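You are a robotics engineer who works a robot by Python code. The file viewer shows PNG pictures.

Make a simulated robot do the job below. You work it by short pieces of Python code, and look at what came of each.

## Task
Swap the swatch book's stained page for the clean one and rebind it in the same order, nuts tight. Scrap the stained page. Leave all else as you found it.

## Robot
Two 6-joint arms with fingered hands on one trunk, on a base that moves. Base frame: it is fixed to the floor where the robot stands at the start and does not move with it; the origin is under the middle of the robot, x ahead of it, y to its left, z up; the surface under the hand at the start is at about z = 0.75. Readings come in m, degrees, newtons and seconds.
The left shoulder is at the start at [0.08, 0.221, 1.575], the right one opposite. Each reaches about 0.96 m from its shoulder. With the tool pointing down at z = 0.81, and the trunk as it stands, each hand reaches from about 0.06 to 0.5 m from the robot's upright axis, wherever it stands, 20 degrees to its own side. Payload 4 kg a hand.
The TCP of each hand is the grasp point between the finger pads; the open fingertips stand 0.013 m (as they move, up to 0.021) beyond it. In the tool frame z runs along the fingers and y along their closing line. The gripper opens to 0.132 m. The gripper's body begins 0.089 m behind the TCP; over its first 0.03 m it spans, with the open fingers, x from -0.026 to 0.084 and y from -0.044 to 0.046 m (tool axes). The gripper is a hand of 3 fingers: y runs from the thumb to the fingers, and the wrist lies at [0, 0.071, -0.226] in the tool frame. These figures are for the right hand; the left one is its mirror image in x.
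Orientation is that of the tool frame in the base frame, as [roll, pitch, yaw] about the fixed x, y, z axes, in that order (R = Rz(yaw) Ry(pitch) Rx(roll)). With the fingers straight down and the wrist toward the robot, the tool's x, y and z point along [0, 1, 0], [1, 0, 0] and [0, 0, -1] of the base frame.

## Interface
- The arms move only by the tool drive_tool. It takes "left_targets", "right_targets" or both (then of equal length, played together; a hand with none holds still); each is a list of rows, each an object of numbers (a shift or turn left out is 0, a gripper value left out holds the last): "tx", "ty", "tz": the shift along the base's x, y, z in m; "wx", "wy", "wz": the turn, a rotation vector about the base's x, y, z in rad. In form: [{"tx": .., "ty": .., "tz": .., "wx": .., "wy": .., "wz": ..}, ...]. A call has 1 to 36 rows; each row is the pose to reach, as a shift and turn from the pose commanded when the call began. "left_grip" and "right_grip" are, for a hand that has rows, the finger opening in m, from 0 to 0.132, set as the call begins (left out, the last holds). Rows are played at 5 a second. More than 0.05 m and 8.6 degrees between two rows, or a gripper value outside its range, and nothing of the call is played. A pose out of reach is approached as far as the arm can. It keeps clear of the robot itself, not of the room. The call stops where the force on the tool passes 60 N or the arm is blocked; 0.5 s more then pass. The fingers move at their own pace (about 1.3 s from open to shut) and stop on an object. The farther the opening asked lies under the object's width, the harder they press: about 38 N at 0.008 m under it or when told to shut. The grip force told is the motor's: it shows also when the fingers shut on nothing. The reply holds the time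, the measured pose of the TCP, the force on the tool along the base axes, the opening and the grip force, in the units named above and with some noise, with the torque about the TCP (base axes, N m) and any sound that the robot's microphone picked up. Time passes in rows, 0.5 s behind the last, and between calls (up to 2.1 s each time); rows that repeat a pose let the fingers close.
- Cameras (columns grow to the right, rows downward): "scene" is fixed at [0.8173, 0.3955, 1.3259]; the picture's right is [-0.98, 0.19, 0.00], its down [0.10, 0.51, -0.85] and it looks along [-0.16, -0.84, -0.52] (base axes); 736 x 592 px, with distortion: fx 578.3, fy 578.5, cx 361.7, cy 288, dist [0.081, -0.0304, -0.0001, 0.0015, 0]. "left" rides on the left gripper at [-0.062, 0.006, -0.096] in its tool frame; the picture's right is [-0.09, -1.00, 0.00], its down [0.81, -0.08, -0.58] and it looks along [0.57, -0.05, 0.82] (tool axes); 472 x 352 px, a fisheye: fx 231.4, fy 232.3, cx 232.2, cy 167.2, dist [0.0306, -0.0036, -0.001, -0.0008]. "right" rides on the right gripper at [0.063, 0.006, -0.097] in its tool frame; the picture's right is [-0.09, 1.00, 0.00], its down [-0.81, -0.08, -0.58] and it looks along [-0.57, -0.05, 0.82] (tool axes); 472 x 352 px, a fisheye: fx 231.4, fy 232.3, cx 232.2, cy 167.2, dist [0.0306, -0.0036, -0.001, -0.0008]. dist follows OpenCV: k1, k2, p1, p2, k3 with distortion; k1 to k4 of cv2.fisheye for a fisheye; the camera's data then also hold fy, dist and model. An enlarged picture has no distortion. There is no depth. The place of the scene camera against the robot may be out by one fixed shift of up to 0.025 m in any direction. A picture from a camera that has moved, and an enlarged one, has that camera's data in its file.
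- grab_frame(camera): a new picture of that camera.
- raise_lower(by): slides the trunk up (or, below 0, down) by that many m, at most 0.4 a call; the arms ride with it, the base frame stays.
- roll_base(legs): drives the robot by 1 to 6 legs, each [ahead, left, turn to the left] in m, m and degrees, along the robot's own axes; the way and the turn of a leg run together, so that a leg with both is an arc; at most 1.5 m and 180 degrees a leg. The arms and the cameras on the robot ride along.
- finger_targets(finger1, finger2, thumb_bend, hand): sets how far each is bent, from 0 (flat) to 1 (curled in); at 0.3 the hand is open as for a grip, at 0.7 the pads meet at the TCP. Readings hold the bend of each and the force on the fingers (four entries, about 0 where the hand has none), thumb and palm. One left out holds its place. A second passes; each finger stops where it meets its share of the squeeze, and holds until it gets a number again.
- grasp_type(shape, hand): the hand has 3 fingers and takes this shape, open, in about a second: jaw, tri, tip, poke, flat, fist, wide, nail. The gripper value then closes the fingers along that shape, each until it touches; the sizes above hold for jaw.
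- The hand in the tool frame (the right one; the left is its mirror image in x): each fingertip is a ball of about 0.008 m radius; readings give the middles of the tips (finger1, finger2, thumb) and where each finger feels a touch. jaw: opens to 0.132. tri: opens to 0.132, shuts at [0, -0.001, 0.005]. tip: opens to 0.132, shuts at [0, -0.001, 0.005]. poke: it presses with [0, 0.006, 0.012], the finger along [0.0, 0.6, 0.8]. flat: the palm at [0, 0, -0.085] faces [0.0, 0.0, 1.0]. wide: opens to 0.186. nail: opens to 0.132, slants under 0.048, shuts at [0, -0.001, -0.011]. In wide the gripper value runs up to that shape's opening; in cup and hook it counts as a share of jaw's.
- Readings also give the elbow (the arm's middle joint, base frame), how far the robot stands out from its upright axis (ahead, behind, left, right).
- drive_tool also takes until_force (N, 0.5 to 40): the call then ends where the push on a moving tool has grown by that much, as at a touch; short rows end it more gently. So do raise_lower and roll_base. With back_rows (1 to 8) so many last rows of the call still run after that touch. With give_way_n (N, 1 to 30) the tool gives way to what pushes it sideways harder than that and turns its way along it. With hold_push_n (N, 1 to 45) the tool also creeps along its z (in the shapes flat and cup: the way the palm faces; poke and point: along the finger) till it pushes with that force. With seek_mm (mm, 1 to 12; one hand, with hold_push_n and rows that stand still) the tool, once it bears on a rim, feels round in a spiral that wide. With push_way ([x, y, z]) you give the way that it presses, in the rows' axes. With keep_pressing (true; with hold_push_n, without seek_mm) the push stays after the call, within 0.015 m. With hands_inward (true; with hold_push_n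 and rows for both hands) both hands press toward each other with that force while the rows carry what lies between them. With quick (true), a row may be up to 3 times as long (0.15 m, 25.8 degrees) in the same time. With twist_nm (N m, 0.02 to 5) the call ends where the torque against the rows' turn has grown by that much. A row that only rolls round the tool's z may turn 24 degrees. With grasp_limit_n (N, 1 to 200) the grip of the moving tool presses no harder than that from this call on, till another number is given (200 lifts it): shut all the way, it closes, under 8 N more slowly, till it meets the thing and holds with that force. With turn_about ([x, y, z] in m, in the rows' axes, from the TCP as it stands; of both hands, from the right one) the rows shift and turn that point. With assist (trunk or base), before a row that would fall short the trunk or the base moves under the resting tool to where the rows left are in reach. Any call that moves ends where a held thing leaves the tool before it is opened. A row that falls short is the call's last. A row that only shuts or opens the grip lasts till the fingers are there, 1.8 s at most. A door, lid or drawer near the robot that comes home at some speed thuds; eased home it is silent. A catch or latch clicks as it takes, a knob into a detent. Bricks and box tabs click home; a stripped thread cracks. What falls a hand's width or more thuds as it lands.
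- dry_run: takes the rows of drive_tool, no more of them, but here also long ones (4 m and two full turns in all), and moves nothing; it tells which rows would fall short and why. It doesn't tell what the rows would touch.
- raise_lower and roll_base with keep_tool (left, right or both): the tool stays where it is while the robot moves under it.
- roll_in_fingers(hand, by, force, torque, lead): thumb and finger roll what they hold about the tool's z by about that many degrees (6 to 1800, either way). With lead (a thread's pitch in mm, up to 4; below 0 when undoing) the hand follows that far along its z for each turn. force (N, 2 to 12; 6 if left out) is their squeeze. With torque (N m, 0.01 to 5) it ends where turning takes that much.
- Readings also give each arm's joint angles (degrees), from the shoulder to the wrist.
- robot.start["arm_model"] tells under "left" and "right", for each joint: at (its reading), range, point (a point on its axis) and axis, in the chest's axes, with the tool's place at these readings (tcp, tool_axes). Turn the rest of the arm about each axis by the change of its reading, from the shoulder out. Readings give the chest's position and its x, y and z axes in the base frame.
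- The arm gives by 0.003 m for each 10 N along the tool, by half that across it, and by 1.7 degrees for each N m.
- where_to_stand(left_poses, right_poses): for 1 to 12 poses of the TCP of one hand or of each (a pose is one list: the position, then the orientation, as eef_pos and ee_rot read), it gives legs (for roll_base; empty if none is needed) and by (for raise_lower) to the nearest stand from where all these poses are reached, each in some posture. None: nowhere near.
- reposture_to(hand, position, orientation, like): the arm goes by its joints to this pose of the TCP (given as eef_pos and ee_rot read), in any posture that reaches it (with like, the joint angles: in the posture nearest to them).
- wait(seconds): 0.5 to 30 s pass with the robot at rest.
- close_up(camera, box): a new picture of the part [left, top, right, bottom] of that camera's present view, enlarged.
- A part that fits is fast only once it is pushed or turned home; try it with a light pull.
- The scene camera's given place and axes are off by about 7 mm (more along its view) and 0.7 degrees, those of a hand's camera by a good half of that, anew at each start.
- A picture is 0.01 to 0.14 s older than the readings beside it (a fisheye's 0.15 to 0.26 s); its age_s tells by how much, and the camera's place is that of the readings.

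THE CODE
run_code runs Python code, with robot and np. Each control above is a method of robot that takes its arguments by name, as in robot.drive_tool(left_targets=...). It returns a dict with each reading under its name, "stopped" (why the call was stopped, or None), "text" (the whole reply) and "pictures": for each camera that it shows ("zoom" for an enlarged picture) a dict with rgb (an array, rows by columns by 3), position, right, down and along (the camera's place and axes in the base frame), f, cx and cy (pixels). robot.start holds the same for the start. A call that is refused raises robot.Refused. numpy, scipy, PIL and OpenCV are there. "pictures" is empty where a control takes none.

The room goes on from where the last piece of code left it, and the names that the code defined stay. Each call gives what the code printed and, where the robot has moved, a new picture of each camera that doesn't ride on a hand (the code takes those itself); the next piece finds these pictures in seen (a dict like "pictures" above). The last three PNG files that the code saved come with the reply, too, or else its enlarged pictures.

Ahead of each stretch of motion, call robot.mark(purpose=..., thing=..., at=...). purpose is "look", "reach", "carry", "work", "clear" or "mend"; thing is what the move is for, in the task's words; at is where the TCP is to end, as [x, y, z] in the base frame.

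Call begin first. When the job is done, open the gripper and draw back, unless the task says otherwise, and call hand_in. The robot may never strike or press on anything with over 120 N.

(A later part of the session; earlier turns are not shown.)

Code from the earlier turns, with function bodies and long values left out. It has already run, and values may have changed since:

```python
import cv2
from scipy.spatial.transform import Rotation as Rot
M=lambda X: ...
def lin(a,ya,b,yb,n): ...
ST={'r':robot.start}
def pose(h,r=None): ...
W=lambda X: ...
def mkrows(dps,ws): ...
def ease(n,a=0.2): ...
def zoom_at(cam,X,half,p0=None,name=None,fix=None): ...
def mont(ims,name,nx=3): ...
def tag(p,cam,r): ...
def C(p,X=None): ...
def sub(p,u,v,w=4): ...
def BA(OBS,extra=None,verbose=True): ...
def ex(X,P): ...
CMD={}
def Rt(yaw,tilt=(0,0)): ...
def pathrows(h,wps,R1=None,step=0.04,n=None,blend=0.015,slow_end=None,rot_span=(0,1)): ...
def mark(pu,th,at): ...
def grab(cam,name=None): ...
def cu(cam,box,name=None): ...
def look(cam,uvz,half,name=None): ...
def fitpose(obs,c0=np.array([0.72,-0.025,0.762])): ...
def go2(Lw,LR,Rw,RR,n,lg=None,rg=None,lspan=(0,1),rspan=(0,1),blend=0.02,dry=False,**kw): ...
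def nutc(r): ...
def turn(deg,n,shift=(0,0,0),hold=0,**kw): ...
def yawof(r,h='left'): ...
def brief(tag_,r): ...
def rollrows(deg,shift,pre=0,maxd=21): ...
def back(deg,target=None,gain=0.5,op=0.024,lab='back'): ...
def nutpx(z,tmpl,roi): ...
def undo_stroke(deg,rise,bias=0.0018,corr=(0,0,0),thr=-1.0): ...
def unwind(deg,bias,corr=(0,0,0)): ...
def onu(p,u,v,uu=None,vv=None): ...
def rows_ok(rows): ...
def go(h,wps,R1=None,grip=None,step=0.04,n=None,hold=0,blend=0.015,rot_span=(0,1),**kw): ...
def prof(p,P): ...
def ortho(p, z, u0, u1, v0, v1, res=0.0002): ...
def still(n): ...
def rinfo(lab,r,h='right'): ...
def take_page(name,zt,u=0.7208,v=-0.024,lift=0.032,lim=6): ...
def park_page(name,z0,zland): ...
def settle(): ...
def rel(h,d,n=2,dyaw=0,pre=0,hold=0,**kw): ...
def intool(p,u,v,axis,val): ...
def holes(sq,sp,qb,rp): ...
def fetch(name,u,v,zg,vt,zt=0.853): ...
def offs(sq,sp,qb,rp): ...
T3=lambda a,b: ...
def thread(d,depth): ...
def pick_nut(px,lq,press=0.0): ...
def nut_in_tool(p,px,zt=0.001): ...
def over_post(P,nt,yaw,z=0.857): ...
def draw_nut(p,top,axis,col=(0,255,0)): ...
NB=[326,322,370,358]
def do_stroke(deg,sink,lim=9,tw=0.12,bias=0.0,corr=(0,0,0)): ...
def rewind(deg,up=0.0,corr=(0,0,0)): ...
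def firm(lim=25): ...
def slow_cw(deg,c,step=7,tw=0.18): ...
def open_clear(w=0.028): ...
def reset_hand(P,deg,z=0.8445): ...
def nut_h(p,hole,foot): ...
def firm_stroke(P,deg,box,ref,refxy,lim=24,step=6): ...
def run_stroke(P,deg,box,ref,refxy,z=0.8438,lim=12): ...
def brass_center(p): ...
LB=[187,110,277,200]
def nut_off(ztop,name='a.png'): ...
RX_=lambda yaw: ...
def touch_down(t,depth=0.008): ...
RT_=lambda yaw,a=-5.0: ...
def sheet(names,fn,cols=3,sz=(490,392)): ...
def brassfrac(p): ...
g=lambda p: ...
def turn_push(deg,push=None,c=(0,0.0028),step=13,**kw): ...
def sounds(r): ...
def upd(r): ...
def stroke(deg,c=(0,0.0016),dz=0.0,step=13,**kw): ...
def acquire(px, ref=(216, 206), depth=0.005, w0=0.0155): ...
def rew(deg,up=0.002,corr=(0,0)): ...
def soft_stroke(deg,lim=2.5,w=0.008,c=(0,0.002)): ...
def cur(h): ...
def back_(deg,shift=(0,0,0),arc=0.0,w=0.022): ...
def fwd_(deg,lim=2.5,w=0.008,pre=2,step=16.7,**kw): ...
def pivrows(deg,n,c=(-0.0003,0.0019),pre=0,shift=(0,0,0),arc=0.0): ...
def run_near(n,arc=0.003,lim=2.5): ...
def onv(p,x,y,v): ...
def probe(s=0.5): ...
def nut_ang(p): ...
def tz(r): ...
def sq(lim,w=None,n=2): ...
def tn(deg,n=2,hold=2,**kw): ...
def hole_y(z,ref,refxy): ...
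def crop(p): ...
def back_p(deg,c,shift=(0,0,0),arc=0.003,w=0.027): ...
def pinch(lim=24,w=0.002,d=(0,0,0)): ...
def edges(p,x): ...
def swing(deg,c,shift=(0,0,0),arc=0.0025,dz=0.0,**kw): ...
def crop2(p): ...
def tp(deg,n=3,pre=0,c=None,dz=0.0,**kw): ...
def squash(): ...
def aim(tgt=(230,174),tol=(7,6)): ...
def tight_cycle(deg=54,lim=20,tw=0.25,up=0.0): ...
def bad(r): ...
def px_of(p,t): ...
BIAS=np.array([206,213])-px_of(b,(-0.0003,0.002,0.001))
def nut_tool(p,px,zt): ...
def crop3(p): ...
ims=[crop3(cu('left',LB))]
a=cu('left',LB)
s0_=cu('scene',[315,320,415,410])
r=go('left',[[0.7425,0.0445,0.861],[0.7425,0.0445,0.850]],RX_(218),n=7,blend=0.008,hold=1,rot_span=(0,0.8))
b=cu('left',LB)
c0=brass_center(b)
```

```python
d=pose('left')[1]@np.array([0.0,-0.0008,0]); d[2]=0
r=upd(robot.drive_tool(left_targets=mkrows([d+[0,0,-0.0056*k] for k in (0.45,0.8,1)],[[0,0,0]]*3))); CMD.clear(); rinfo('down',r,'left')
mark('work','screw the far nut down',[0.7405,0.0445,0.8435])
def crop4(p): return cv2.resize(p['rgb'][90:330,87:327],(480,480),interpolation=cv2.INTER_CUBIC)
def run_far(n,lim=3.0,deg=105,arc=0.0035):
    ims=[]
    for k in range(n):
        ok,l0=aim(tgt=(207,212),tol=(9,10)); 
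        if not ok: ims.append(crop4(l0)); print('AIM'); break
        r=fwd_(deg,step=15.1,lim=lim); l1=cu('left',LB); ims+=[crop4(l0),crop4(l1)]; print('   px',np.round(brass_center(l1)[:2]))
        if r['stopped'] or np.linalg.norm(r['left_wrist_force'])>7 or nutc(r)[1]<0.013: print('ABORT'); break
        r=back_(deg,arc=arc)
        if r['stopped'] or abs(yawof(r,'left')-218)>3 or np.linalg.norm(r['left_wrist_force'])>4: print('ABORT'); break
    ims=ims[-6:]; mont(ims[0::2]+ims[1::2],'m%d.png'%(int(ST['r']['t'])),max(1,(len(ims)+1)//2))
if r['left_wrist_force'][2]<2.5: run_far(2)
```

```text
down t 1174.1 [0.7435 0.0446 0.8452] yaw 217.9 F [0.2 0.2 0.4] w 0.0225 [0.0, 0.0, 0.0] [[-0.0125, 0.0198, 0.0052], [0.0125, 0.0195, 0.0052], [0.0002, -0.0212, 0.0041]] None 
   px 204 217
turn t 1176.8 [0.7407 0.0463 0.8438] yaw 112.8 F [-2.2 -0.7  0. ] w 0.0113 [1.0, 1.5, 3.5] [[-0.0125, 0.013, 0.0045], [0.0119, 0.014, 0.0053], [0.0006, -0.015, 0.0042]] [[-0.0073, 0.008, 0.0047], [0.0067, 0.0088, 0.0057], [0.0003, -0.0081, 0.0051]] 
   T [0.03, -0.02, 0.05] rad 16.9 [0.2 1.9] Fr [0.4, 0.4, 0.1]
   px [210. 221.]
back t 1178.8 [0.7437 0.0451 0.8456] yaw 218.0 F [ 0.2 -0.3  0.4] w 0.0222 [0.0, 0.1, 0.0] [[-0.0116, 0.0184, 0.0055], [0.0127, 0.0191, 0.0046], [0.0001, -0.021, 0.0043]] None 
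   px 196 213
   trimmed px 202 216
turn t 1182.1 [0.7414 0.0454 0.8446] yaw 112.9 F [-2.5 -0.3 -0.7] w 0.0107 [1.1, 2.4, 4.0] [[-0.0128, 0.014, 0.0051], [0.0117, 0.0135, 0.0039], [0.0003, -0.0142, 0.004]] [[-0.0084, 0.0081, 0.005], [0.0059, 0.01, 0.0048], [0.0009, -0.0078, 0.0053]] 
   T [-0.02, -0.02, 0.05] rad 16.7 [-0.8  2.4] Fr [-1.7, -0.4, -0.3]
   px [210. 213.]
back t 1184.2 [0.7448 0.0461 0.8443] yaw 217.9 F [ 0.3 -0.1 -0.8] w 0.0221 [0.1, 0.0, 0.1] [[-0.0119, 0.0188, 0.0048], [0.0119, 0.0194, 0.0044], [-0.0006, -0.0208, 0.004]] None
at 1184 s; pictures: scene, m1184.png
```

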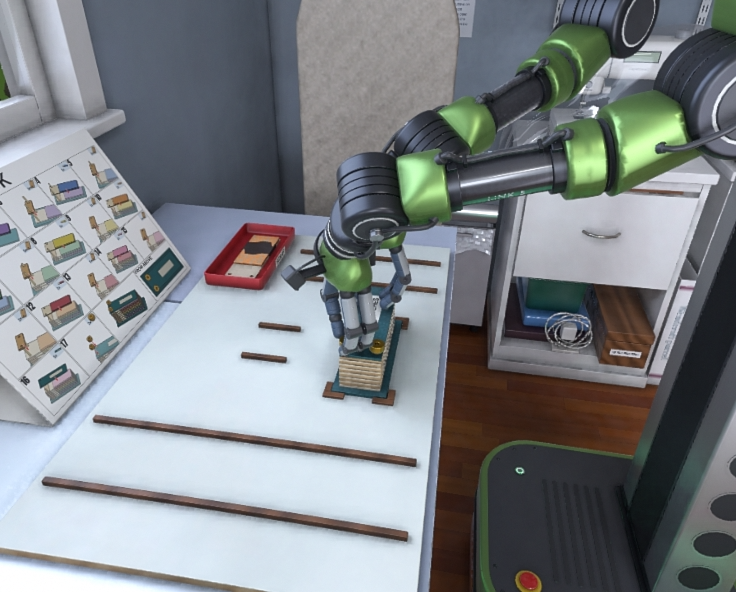

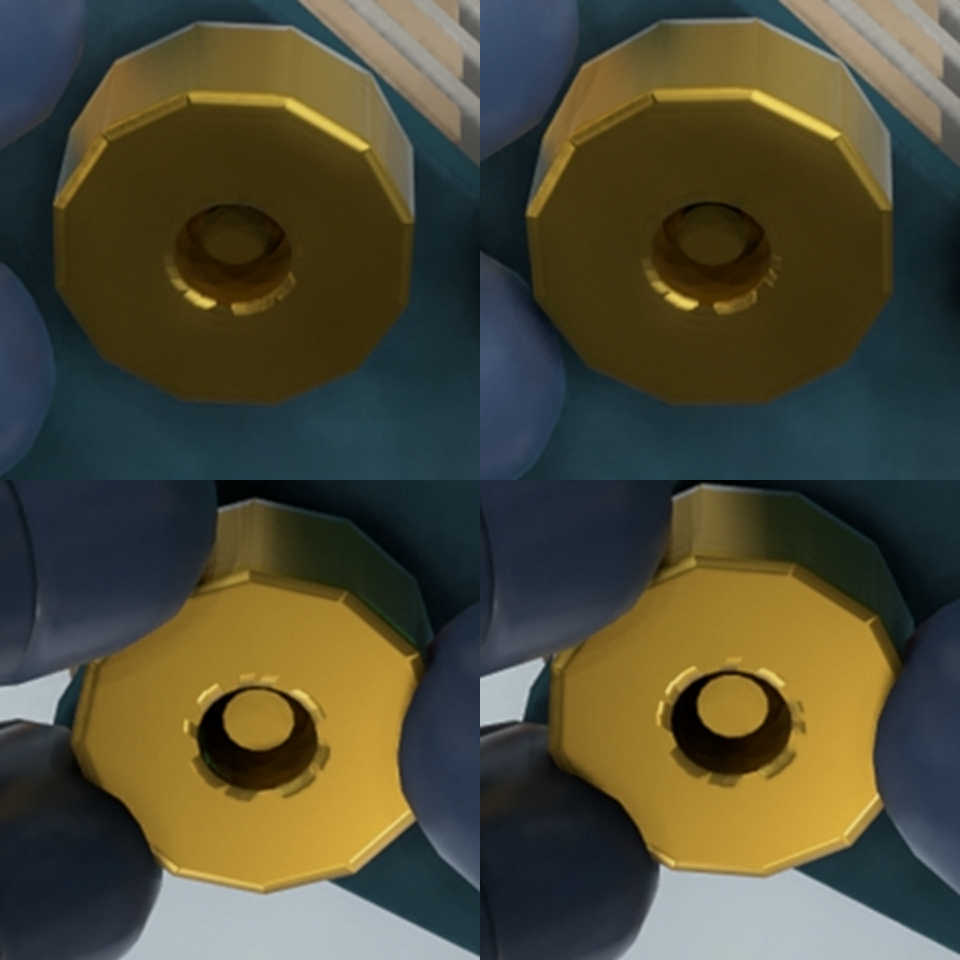

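```python
_pv=pivrows
def run_far(n,lim=3.0,deg=105,arc=0.0035,dz=0.0):
    ims=[]
    for k in range(n):
        l0=cu('left',LB); c0=brass_center(l0); print('   px',np.round(c0[:2]))
        if abs(c0[0]-207)>17 or abs(c0[1]-210)>17: ims.append(crop4(l0)); print('AIM'); break
        r=fwd_(deg,step=15.1,lim=lim); l1=cu('left',LB); ims+=[crop4(l0),crop4(l1)]; print('   px',np.round(brass_center(l1)[:2]))
        if r['stopped'] or np.linalg.norm(r['left_wrist_force'])>7 or nutc(r)[1]<0.013: print('ABORT'); break
        ex_=(c0[1]-212)/7600; ey_=-(c0[0]-206)/9300; s_=M(RX_(218)@np.array([ex_,ey_,0]))*0.5; s_[2]=dz
        r=back_(deg,arc=arc,shift=s_)
        if r['stopped'] or abs(yawof(r,'left')-218)>3 or np.linalg.norm(r['left_wrist_force'])>4: print('ABORT'); break
    ims=ims[-6:]; mont(ims[0::2]+ims[1::2],'m%d.png'%(int(ST['r']['t'])),max(1,(len(ims)+1)//2))
run_far(5,dz=-0.0002)
```

```text
px [212. 214.]
turn t 1187.0 [0.7397 0.0475 0.8447] yaw 112.9 F [-1.  -1.8  1.5] w 0.0133 [2.0, 1.9, 4.3] [[-0.0117, 0.0136, 0.0049], [0.0123, 0.0143, 0.0052], [-0.0009, -0.0154, 0.004]] [[-0.0074, 0.009, 0.0048], [0.0067, 0.0087, 0.0044], [0.0007, -0.0098, 0.0046]] 
   T [-0.03, 0.06, 0.01] rad 17.2 [0.7 1.7] Fr [0.0, 0.3, 0.0]
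   px [210. 212.]
back t 1189.1 [0.7436 0.0447 0.8451] yaw 217.9 F [-0.1  0.8  0.1] w 0.0223 [0.1, 0.0, 0.0] [[-0.0119, 0.0188, 0.0041], [0.0122, 0.0182, 0.0055], [-0.0001, -0.0198, 0.0043]] None 
   px [206. 205.]
turn t 1191.9 [0.7405 0.0453 0.8436] yaw 112.7 F [-0.6 -1.7  0.2] w 0.0122 [1.5, 2.3, 3.5] [[-0.0122, 0.0129, 0.0046], [0.0118, 0.0131, 0.0055], [0.0002, -0.015, 0.0044]] [[-0.0086, 0.0075, 0.0051], [0.0066, 0.0104, 0.005], [0.0006, -0.0083, 0.0038]] 
   T [0.0, 0.0, 0.07] rad 16.6 [-0.1  1.6] Fr [0.6, -0.1, 0.2]
   px [209. 220.]
back t 1194.0 [0.7445 0.0439 0.8445] yaw 217.7 F [-0.5 -0.5 -0.7] w 0.021 [0.1, 0.0, 0.1] [[-0.0125, 0.019, 0.0059], [0.0121, 0.0186, 0.0053], [0.0005, -0.0202, 0.0045]] None 
   px [206. 209.]
turn t 1196.6 [0.7407 0.0449 0.8435] yaw 112.8 F [-2.1 -2.4 -0.2] w 0.0117 [0.9, 2.0, 4.3] [[-0.0117, 0.0133, 0.0046], [0.012, 0.0142, 0.0058], [0.0004, -0.015, 0.0044]] [[-0.0067, 0.0082, 0.0052], [0.0068, 0.0098, 0.005], [0.0008, -0.0078, 0.0044]] 
   T [-0.02, 0.0, 0.04] rad 16.8 [0.6 1.8] Fr [0.1, 0.7, 0.7]
   px [208. 219.]
back t 1198.5 [0.7435 0.0451 0.8437] yaw 218.0 F [-0.7 -0.3  0. ] w 0.0222 [0.0, 0.0, 0.0] [[-0.0121, 0.0191, 0.0048], [0.0117, 0.0193, 0.0043], [0.0007, -0.0198, 0.0042]] None 
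   px [205. 214.]
turn t 1201.3 [0.7393 0.0466 0.8445] yaw 112.7 F [-1.9  0.2  0.1] w 0.0134 [1.1, 1.9, 2.4] [[-0.0122, 0.0135, 0.0059], [0.0128, 0.013, 0.005], [-0.0001, -0.0156, 0.0037]] [[-0.0065, 0.0076, 0.0047], [0.0059, 0.0092, 0.0047], [0.0014, -0.0078, 0.0043]] 
   T [0.05, 0.04, 0.05] rad 17.1 [0.1 1.5] Fr [-0.5, -0.3, 0.0]
   px [212. 216.]
back t 1203.5 [0.7444 0.046  0.8436] yaw 217.7 F [0.9 0.  0.2] w 0.022 [0.0, 0.0, 0.0] [[-0.0121, 0.0187, 0.005], [0.0122, 0.0196, 0.0049], [0.0004, -0.0204, 0.0043]] None 
   px [204. 214.]
turn t 1206.3 [0.7394 0.0466 0.843 ] yaw 113.0 F [-0.5 -0.5  0.7] w 0.0127 [0.7, 2.3, 2.6] [[-0.0124, 0.014, 0.0055], [0.0119, 0.0127, 0.005], [0.0006, -0.016, 0.0044]] [[-0.0066, 0.0082, 0.0049], [0.0071, 0.009, 0.0049], [0.0007, -0.0081, 0.0037]] 
   T [-0.01, -0.01, 0.08] rad 17.2 [-0.9  1.2] Fr [0.4, 0.1, -0.4]
   px [212. 213.]
back t 1208.4 [0.7437 0.046  0.8429] yaw 217.8 F [ 0.6 -0.1 -0.3] w 0.0213 [0.1, 0.0, 0.1] [[-0.0113, 0.0186, 0.0045], [0.0116, 0.0192, 0.0053], [-0.0001, -0.0201, 0.0039]] None
at 1208 s; pictures: scene, m1208.png
```

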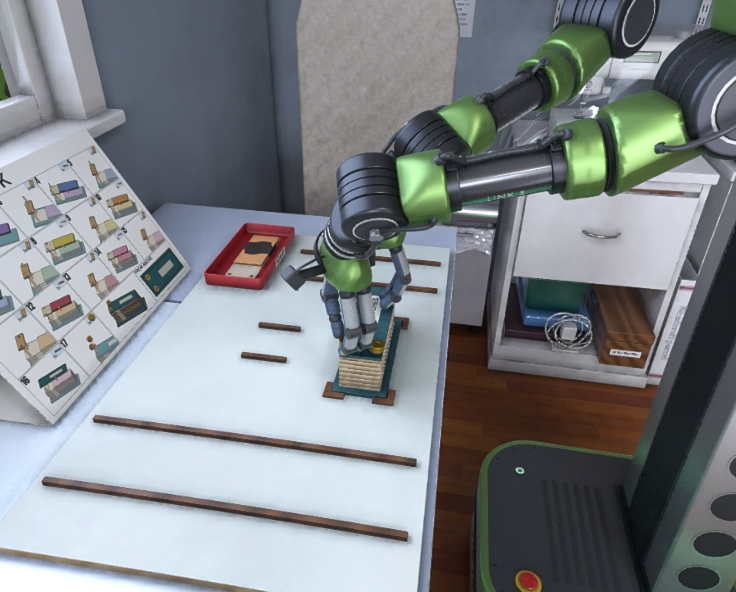

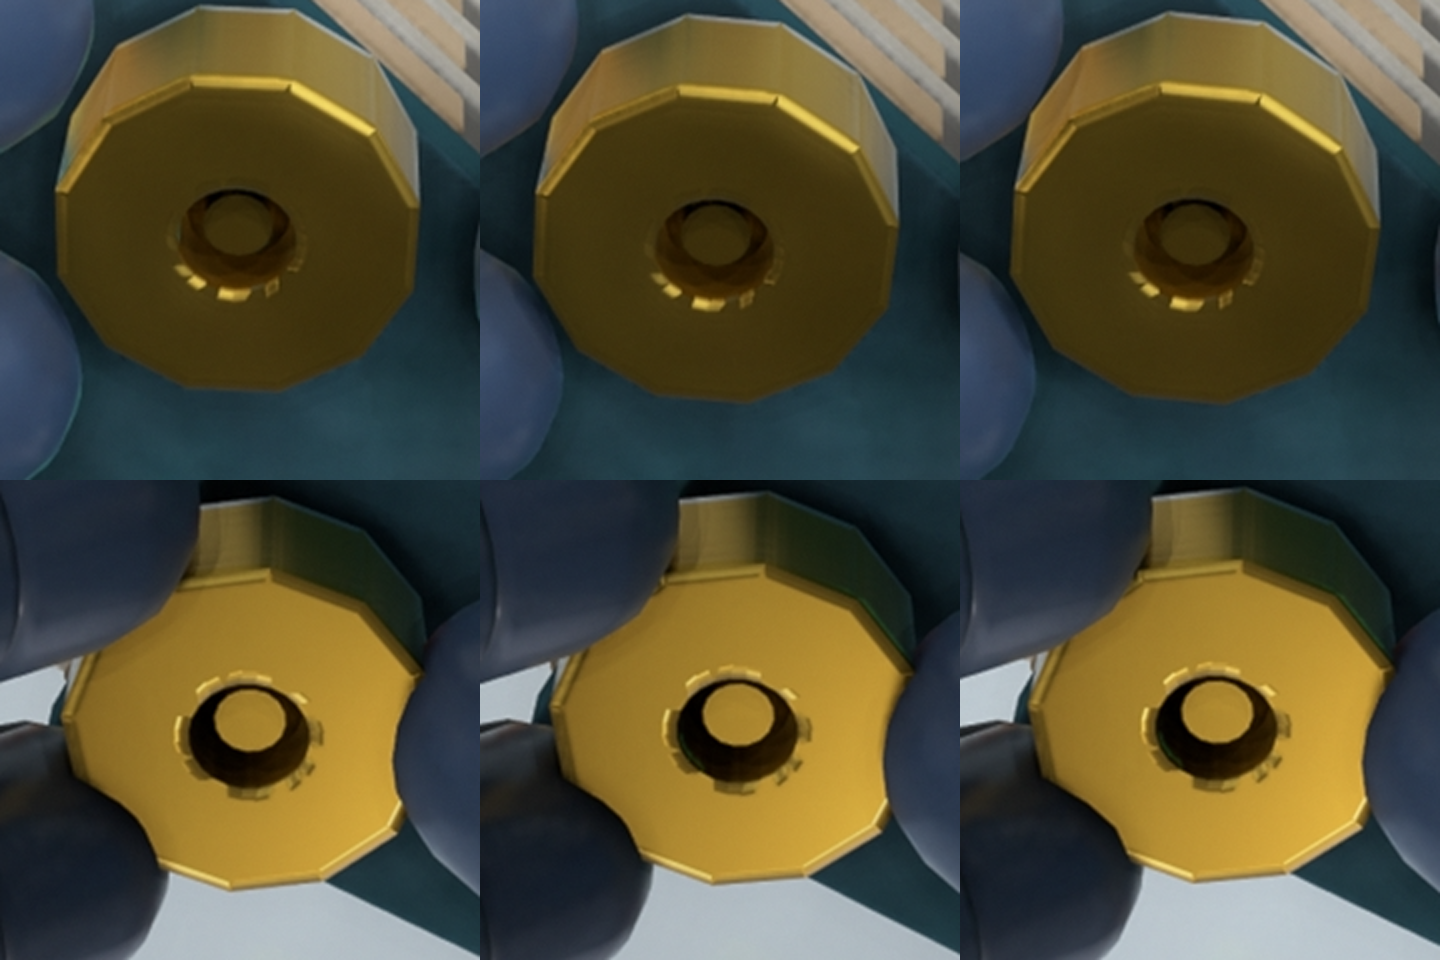

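```python
mark('work','tighten the far nut',[0.7405,0.046,0.843])
CP=(-0.0003,0.0019)
def t3(deg,n=2,pre=0,**kw):
    r=tp(deg,n=n,pre=pre,**kw); print('    rad %.1f'%(nutc(r)[1]*1000),(nutc(r)[0]*1000).round(1)); return r
def bad3(r): return r['stopped'] or np.linalg.norm(r['left_wrist_force'])>7 or nutc(r)[1]<0.0135
r=sq(5,w=0.007,n=2); ims=[crop4(cu('left',LB))]
for k,lim in enumerate((9,9,13)):
    if bad3(r): break
    r=t3(25,pre=1,grasp_limit_n=lim); ims.append(crop4(cu('left',LB)))
mont(ims,'m1.png',2)
```

```text
lim 5.0 t 1209.6 [0.7436 0.0459 0.8428] yaw 217.8 F [ 0.7 -1.2 -0.6] w 0.0131 [1.3, 2.0, 4.0] [[-0.0123, 0.0143, 0.0054], [0.012, 0.014, 0.0053], [0.0002, -0.0147, 0.0044]] [[-0.0057, 0.0101, 0.0045], [0.0088, 0.0093, 0.0047], [-0.0018, -0.008, 0.004]] 
    rad 17.0 [-0.3  2.3] motor 5.6 T [-0.01, -0.02, -0.04]
turn t 1210.6 [0.7425 0.0443 0.8423] yaw 193.0 F [ 0.5 -3.   0.1] w 0.0131 [3.3, 6.8, 9.1] [[-0.0124, 0.0131, 0.0046], [0.0118, 0.012, 0.0049], [-0.0006, -0.0136, 0.0027]] [[-0.0082, 0.0077, 0.0056], [0.0066, 0.0095, 0.0048], [0.0011, -0.008, 0.0032]] 
    motor 8.6 T nut [ 0.05 -0.01  0.13]
    rad 15.9 [-0.8  2.3]
turn t 1211.7 [0.7419 0.0448 0.843 ] yaw 168.3 F [-2.1 -2.4  0. ] w 0.0131 [3.3, 8.1, 9.5] [[-0.0124, 0.0131, 0.0046], [0.0118, 0.012, 0.0049], [-0.0006, -0.0136, 0.0027]] [[-0.008, 0.0073, 0.0048], [0.0062, 0.0085, 0.0041], [0.0006, -0.0081, 0.004]] 
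    motor 9.1 T nut [-0.    0.    0.15]
    rad 15.9 [-0.8  2.3]
turn t 1212.7 [0.7417 0.0459 0.8426] yaw 143.3 F [-2.4 -0.1  0.2] w 0.0127 [8.4, 6.1, 10.1] [[-0.0124, 0.0144, 0.0057], [0.0122, 0.0102, 0.0041], [-0.0006, -0.0136, 0.0027]] [[-0.0095, 0.0104, 0.0048], [0.0055, 0.0082, 0.0041], [-0.0018, -0.0079, 0.0039]] 
    motor 13.0 T nut [0.02 0.01 0.07]
    rad 16.0 [-1.8  2.4]
at 1213 s; pictures: scene, m1.png
```

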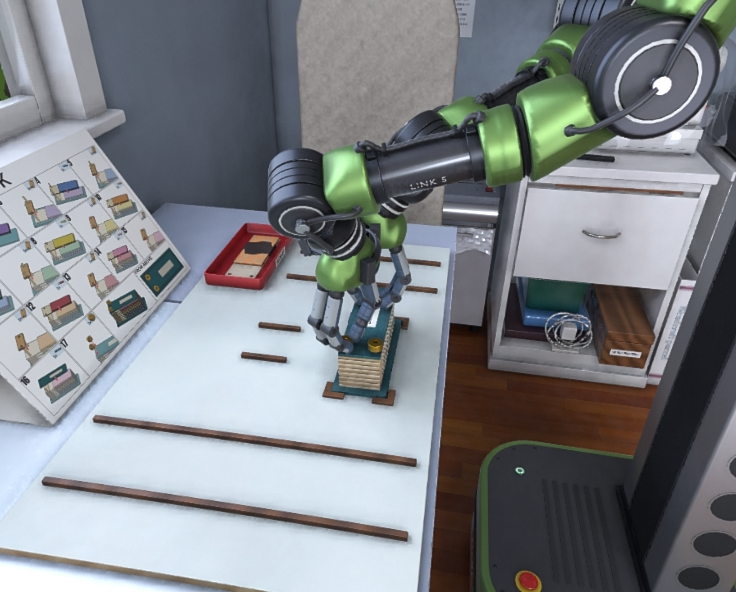

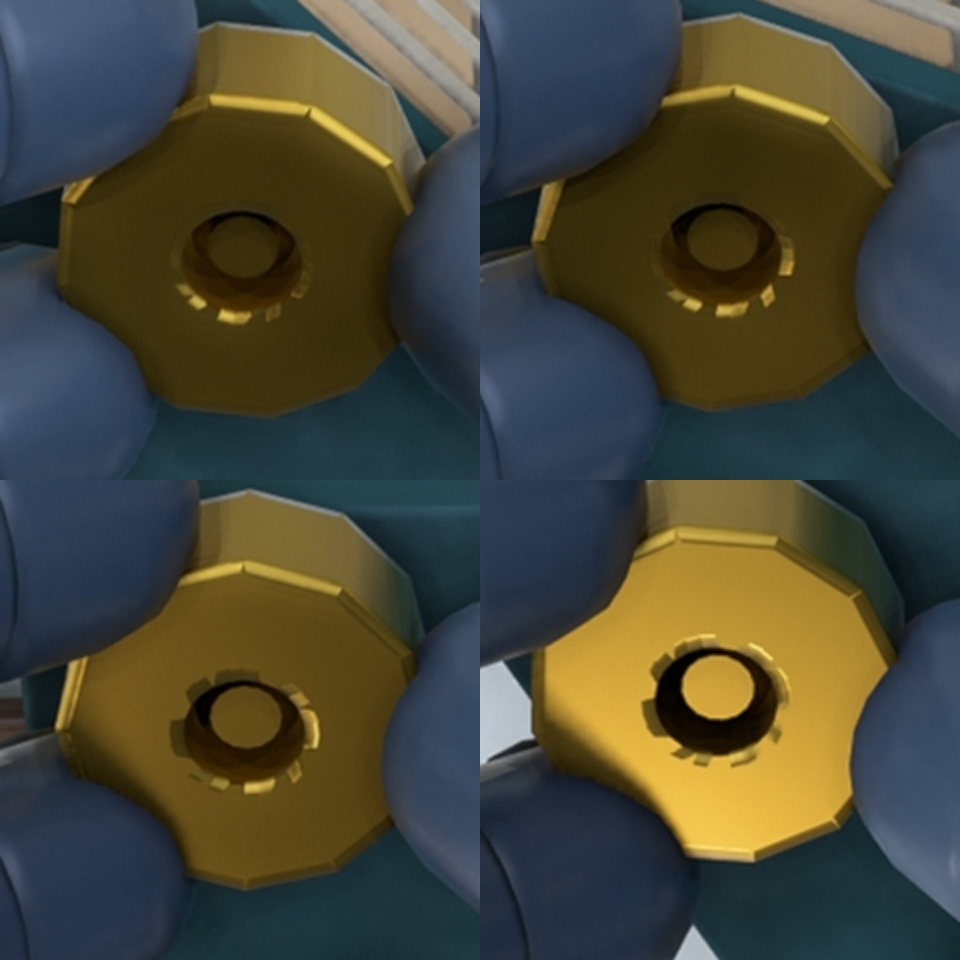

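```python
s0_=cu('scene',[315,320,415,410])['rgb'][50:530,130:610]
ims=[crop4(cu('left',LB))]
r=sq(19,w=0.004,n=2); ims.append(crop4(cu('left',LB)))
if not bad3(r):
    r=t3(26,n=3); ims.append(crop4(cu('left',LB)))
ims+=[s0_,cu('scene',[315,320,415,410])['rgb'][50:530,130:610]]
mont(ims,'m2.png',3)
```

```text
lim 19.0 t 1213.4 [0.7416 0.0458 0.8426] yaw 143.3 F [-1.4 -0.9  1. ] w 0.0123 [12.4, 6.5, 15.7] [[-0.0124, 0.0144, 0.0057], [0.0122, 0.0102, 0.0041], [-0.0001, -0.0134, 0.0037]] [[-0.0088, 0.0106, 0.0051], [0.0061, 0.0081, 0.0043], [-0.0024, -0.0069, 0.0039]] 
    rad 16.0 [-1.8  2.5] motor 19.2 T [-0.01, -0.01, 0.01]
turn t 1214.8 [0.7408 0.0474 0.8443] yaw 117.2 F [-2.5  1.8 -0.1] w 0.0115 [13.9, 13.3, 15.3] [[-0.0122, 0.0157, 0.0049], [0.0117, 0.0063, 0.0028], [0.0002, -0.0122, 0.0026]] [[-0.0079, 0.0121, 0.0052], [0.0064, 0.0069, 0.004], [0.0004, -0.0061, 0.0033]] 
    motor 19.1 T nut [ 0.03 -0.02  0.16]
    rad 15.5 [-3.4  2.9]
at 1215 s; pictures: scene, m2.png
```

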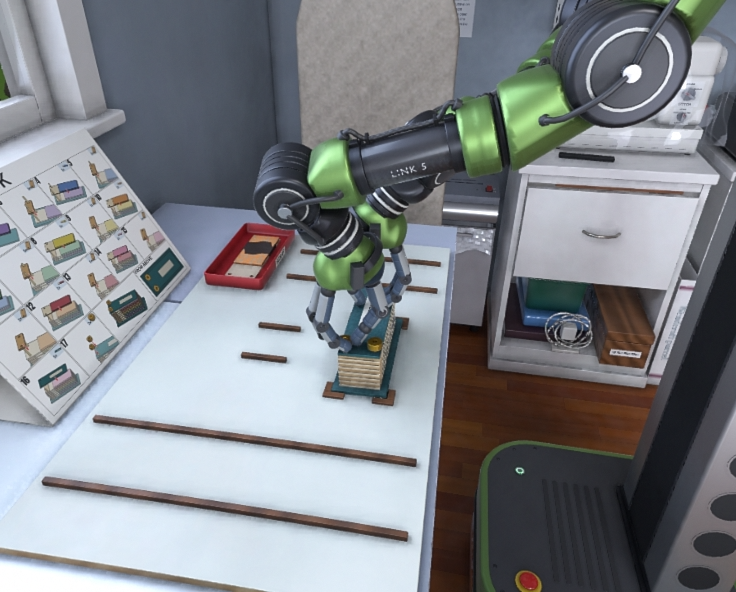

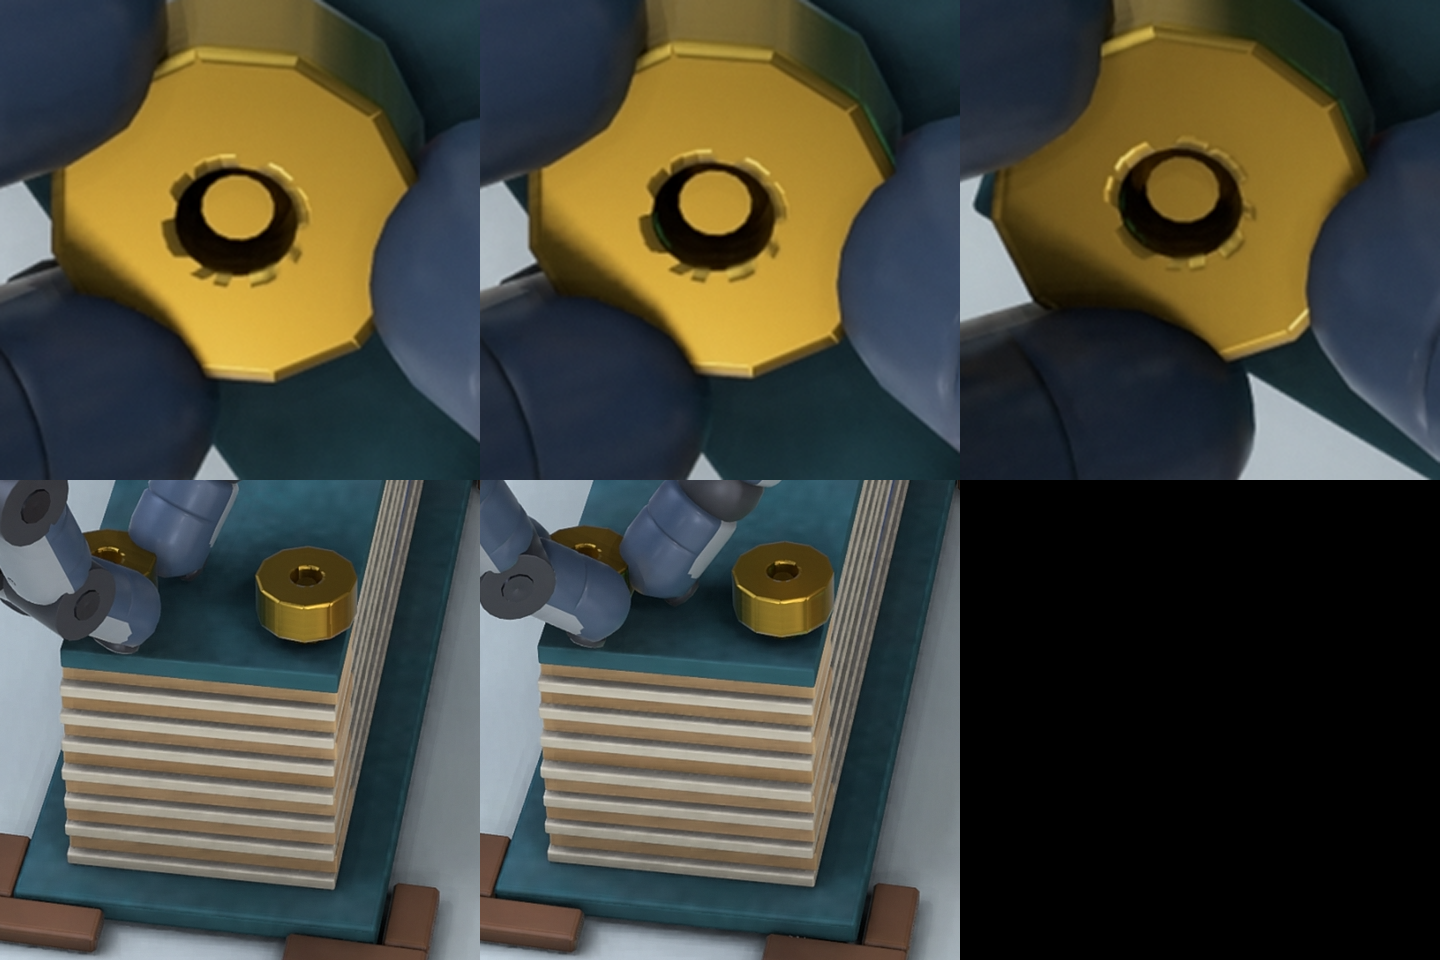

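```python
sh_=M(RX_(195)@np.array([0.0057,0.0004,0])); sh_[2]=0
r=upd(robot.drive_tool(left_targets=mkrows([[0,0,0],[0,0,0.002]],[[0,0,0]]*2),left_grip=0.024)); rinfo('open',r,'left')
if not r['stopped']:
    r=swing(78,(-0.0003,0.0019),shift=sh_,arc=0.0015,dz=-0.002,left_grip=0.027)
    ok,l0=aim(tgt=(217,173)); print(ok)
    sq_,zn=squash(); print(sq_)
    mont([l0,zn],'m3.png',2)
```

```text
open t 1218.9 [0.7414 0.0469 0.8454] yaw 116.8 F [-0.8  0.1  0. ] w 0.025 [0.0, 0.1, 0.1] [[-0.0113, 0.0197, 0.0057], [0.0118, 0.0202, 0.005], [0.0002, -0.0207, 0.0039]] None 
swing t 1221.4 [0.7369 0.0431 0.8426] yaw 194.8 F [-0.  -0.2 -1.4] w 0.0279 [0.0, 0.0, 0.0] [[-0.0125, 0.0206, 0.004], [0.0121, 0.0209, 0.0048], [0.0003, -0.0236, 0.0032]] None 
   px 230 174
   trimmed px 216 178
True
[np.float64(-2.18), np.float64(-2.21), np.float64(-2.17)]
at 1223 s; pictures: scene, m3.png
```

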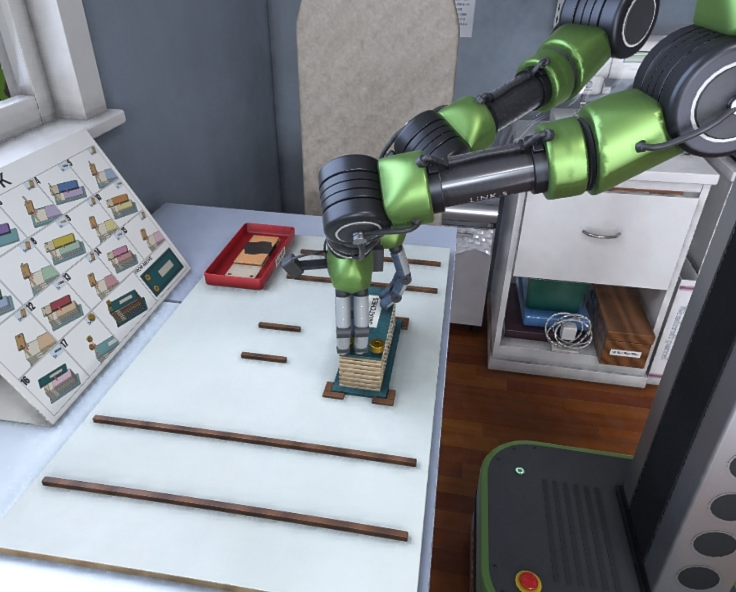

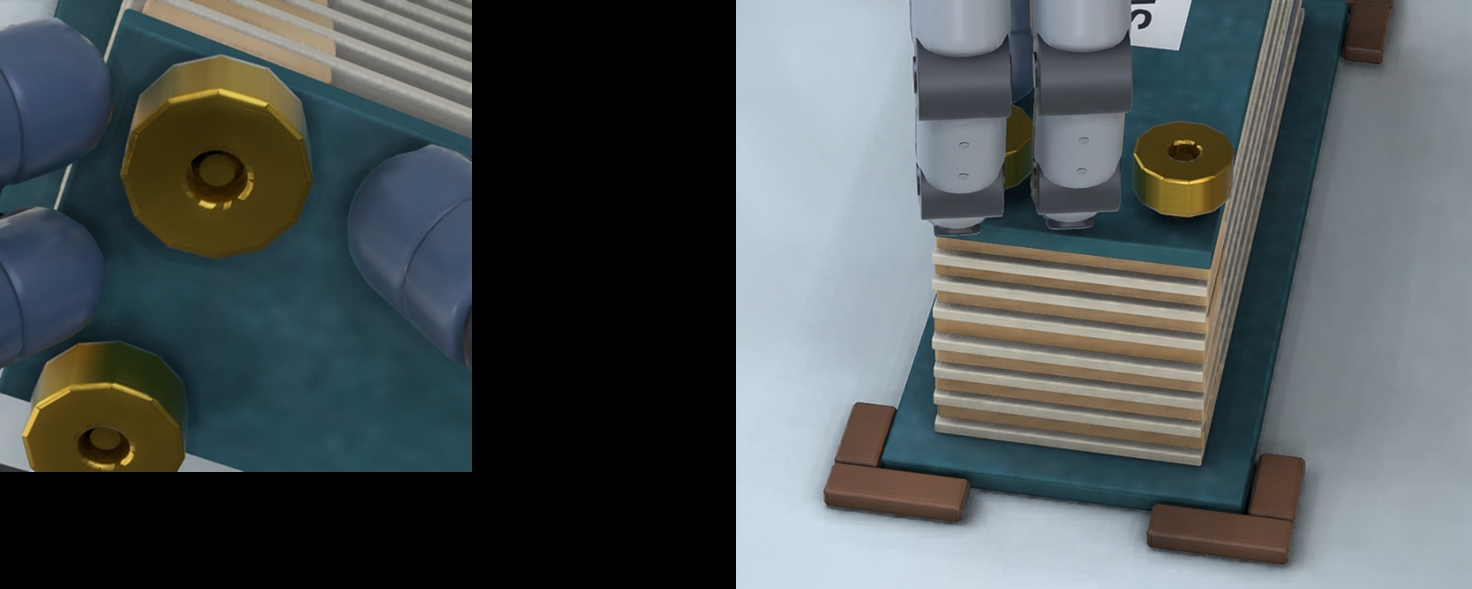

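```python
CP=(-0.0052,0.0015)
r=pinch(lim=10,w=0.003,d=(0.0004,0,0)); ims=[crop2(cu('left',LB))]
for lim in (20,):
    if bad(r): break
    r=tp(20,n=3,pre=1,grasp_limit_n=lim); ims.append(crop2(cu('left',LB)))
mont(ims,'m1.png',3)
```

```text
pinch t 1226.8 [0.738  0.0425 0.8437] yaw 194.8 F [0.  0.4 0. ] w 0.0111 [3.2, 0.3, 4.6] [[-0.0121, 0.0162, 0.0046], [0.0117, 0.0081, 0.0044], [-0.0004, -0.0118, 0.0042]] [[-0.0107, 0.011, 0.0054], None, [-0.0023, -0.0076, 0.0037]] 
    motor 6.4 [0.02, 0.0, 0.02]
turn t 1228.1 [0.7375 0.0432 0.8437] yaw 175.0 F [ 0.9 -5.3 -0.9] w 0.01 [11.1, 8.3, 16.0] [[-0.0119, 0.0172, 0.005], [0.0122, 0.0007, 0.0011], [0.0002, -0.0103, 0.003]] [[-0.0088, 0.0122, 0.0054], [0.006, 0.0059, 0.0025], [-0.0009, -0.0047, 0.0031]] 
    motor 19.6 T nut [ 0.05 -0.02  0.13]
at 1228 s; pictures: scene, m1.png
```

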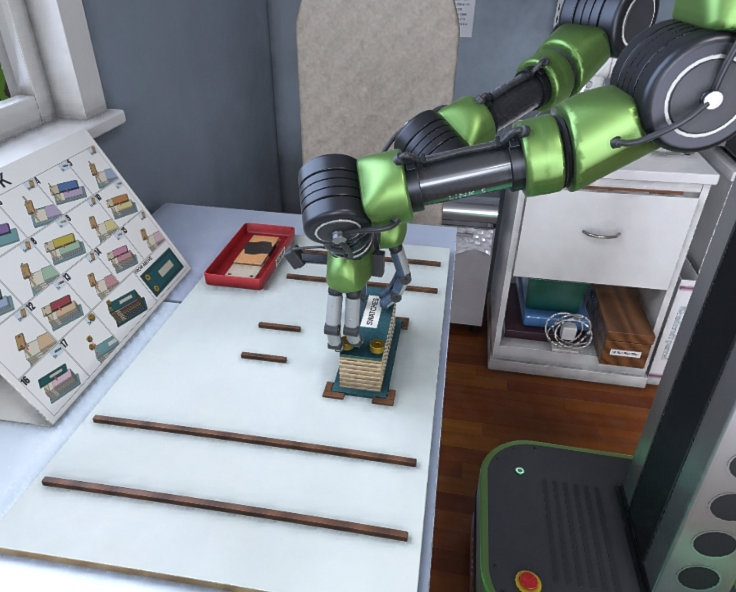

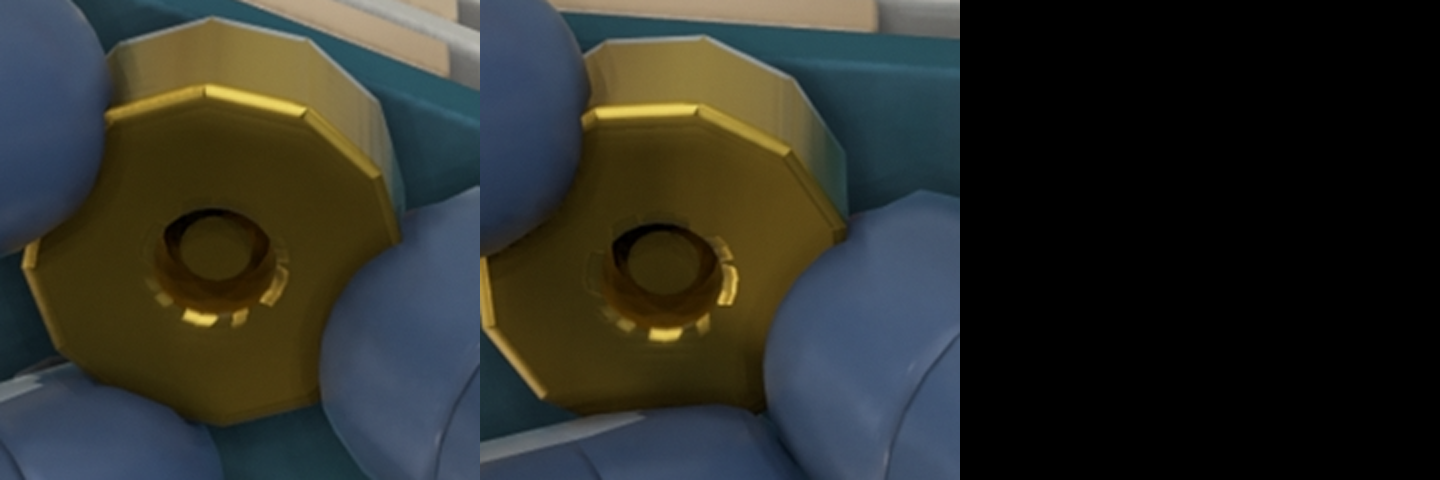

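```python
mark('work','hold the book and tighten the far nut',[0.7425,0.0445,0.8428])
sh_=M(RX_(205)@np.array([-0.0052,-0.0005,0])); sh_[2]=0
n=4; piv=pose('left')[1]@np.array([CP[0],CP[1],0]); ws=[np.array([0,0,np.radians(30)*k/n]) for k in range(1,n+1)]
dps=[piv-Rot.from_rotvec(w_).apply(piv)+np.array([0,0,0.002])+W(sh_)*(k+1)/n for k,w_ in enumerate(ws)]
rowsL=mkrows([[0,0,0],[0,0,0.002]]+dps+[dps[-1]-[0,0,0.002]],[[0,0,0]]*2+ws+[ws[-1]])
rowsR=mkrows([[0,0,-0.0065*k] for k in (0,0.15,0.35,0.55,0.75,0.9,1)],[[0,0,0]]*7)
r=upd(robot.drive_tool(left_targets=rowsL,right_targets=rowsR,left_grip=0.024)); rinfo('L',r,'left'); rinfo('R',r,'right')
ok,l0=aim(tgt=(207,213),tol=(8,8)); print(ok); rinfo('R',ST['r'],'right')
sq_,zn=squash(); print(sq_)
mont([l0,zn],'m2.png',2)
```

```text
L t 1231.3 [0.7416 0.044  0.8421] yaw 205.0 F [0.1 0.4 0.1] w 0.0252 [0.0, 0.0, 0.1] [[-0.012, 0.0201, 0.0054], [0.0115, 0.0204, 0.0046], [0.0003, -0.0208, 0.0041]] None 
R t 1231.3 [ 0.7235 -0.0576  0.8425] yaw 279.9 F [-0.1  0.4  3.2] w 0.0192 [1.0, 0.0, 0.9] [[0.0121, 0.0185, 0.0047], [-0.0118, 0.0178, 0.0053], [0.0, -0.0182, 0.0038]] [[0.0124, 0.0168, 0.0136], None, [0.0006, -0.0203, 0.0151]] 
   px 197 211
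   trimmed px 199 213
True
R t 1232.0 [ 0.7233 -0.0573  0.8425] yaw 280.0 F [ 0.2 -0.5  4.7] w 0.0192 [0.8, 0.1, 0.9] [[0.0121, 0.0185, 0.0047], [-0.0118, 0.0178, 0.0053], [0.0, -0.0182, 0.0038]] [[0.0117, 0.0155, 0.0143], None, [0.0, -0.02, 0.0145]] 
[np.float64(-1.61), np.float64(-1.63), np.float64(-1.6)]
at 1232 s; pictures: scene, m2.png
```

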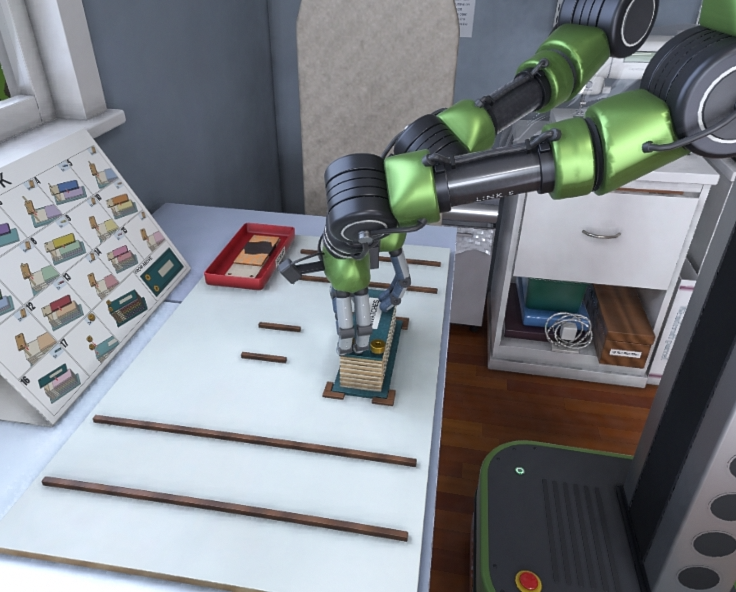

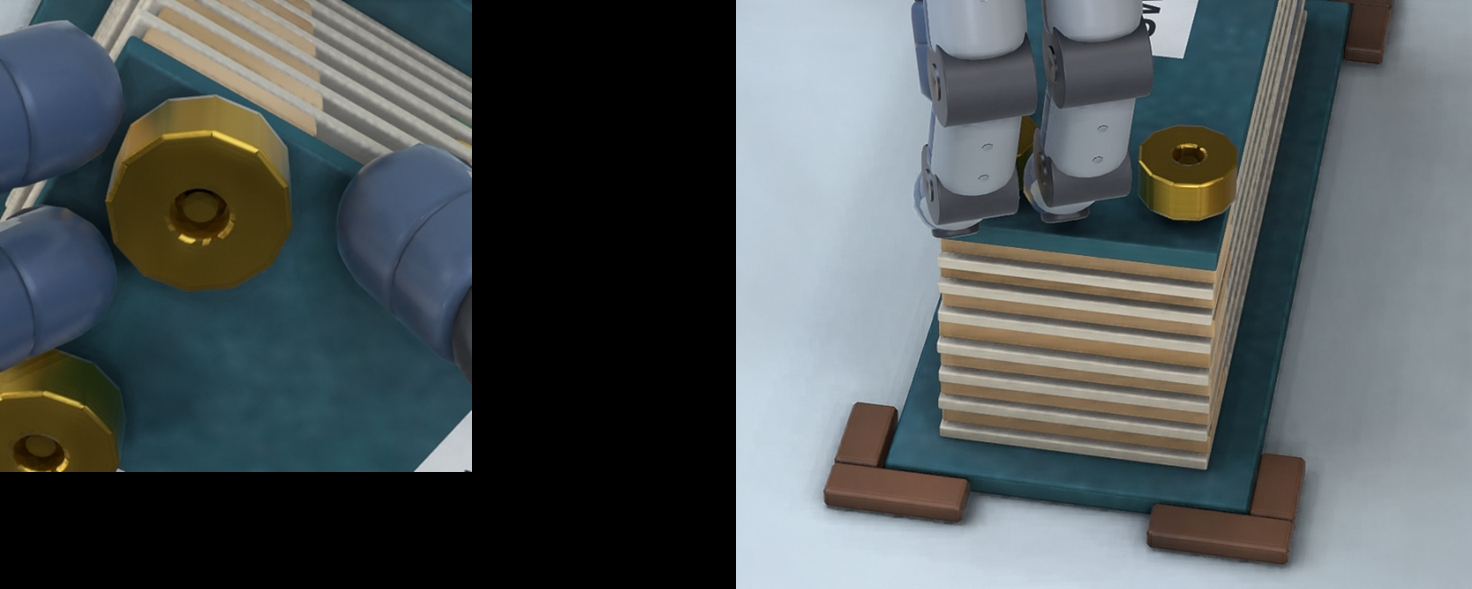

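```python
r=sq(5,w=0.006,n=2); rinfo('R',r,'right'); ims=[crop4(cu('left',LB))]
if nutc(r)[1]>0.0153:
    r=sq(12,n=2); rinfo('R',r,'right'); ims.append(crop4(cu('left',LB)))
mont(ims,'m3.png',3)
```

```text
lim 5.0 t 1236.2 [0.7432 0.0428 0.8487] yaw 205.2 F [ 0.2  0.2 11.9] w 0.0109 [0.0, 0.0, 0.0] [[-0.0128, 0.012, 0.0053], [0.0114, 0.0111, 0.0054], [-0.0003, -0.011, 0.0022]] None 
    rad 14.5 [-1.   3.5] motor 5.3 T [0.01, 0.05, 0.19]
R t 1236.2 [ 0.7226 -0.0567  0.8416] yaw 280.0 F [0.3 0.  2.9] w 0.0199 [0.0, 0.0, 0.1] [[0.0121, 0.0185, 0.0047], [-0.0118, 0.0178, 0.0053], [0.0, -0.0182, 0.0038]] None
at 1236 s; pictures: scene, m3.png
```

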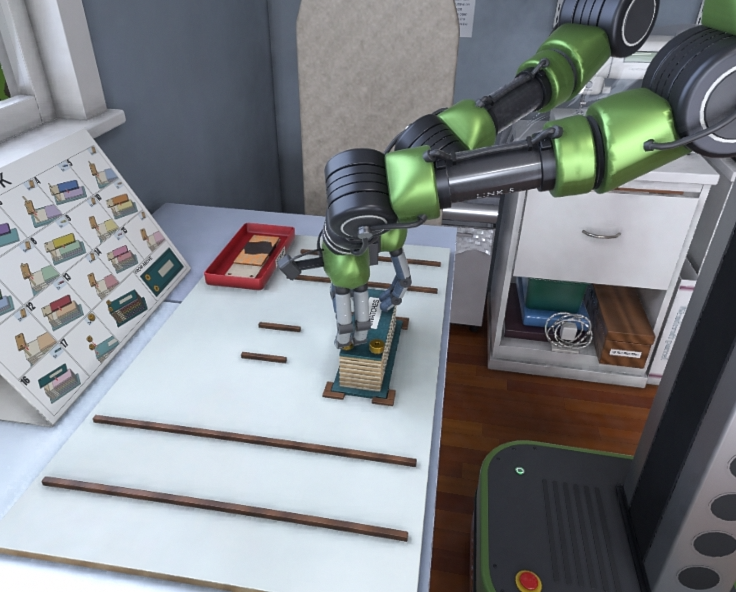

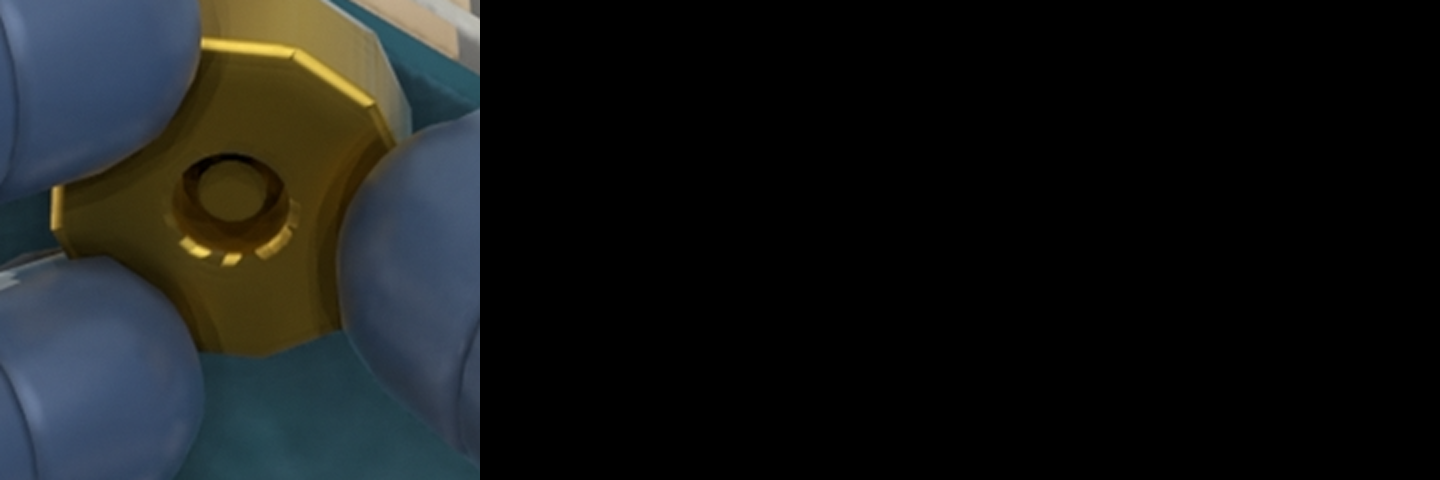

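```python
mark('mend','grip the far nut anew, right hand off the cover',[0.738,0.042,0.843])
r=upd(robot.drive_tool(left_targets=mkrows([[0,0,0.002],[0,0,0.004],[0,0,0.004]],[[0,0,0]]*3),right_targets=mkrows([[0,0,0.004],[0,0,0.009],[0,0,0.012]],[[0,0,0]]*3),left_grip=0.027)); rinfo('L',r,'left'); rinfo('R',r,'right')
sh_=M(RX_(195)@np.array([0.006,0.0018,0])); sh_[2]=0
r=swing(-10,(-0.0003,0.0027),shift=sh_,arc=0.0,dz=-0.004)
ok,l0=aim(tgt=(226,167),tol=(6,5)); print(ok)
sq_,zn=squash(); print(sq_)
mont([l0,zn],'m1.png',2)
```

```text
L t 1237.7 [0.742  0.0448 0.8478] yaw 204.9 F [ 0.   0.5 -0.1] w 0.0268 [0.1, 0.0, 0.1] [[-0.0117, 0.0223, 0.005], [0.0117, 0.0217, 0.005], [0.0005, -0.0231, 0.0042]] None 
R t 1237.7 [ 0.7218 -0.0579  0.8534] yaw 280.0 F [0.7 0.6 0.5] w 0.0199 [0.0, 0.0, 0.0] [[0.0121, 0.0185, 0.0047], [-0.0118, 0.0178, 0.0053], [0.0, -0.0182, 0.0038]] None 
swing t 1238.7 [0.7353 0.0446 0.8425] yaw 194.8 F [-0.1 -0.5  0. ] w 0.0273 [0.0, 0.1, 0.0] [[-0.0117, 0.0223, 0.005], [0.0117, 0.0217, 0.005], [0.0005, -0.0231, 0.0042]] None 
   px 234 158
   trimmed px 237 162
True
[np.float64(-2.1), np.float64(-2.73), np.float64(-2.71)]
at 1239 s; pictures: scene, m1.png
```

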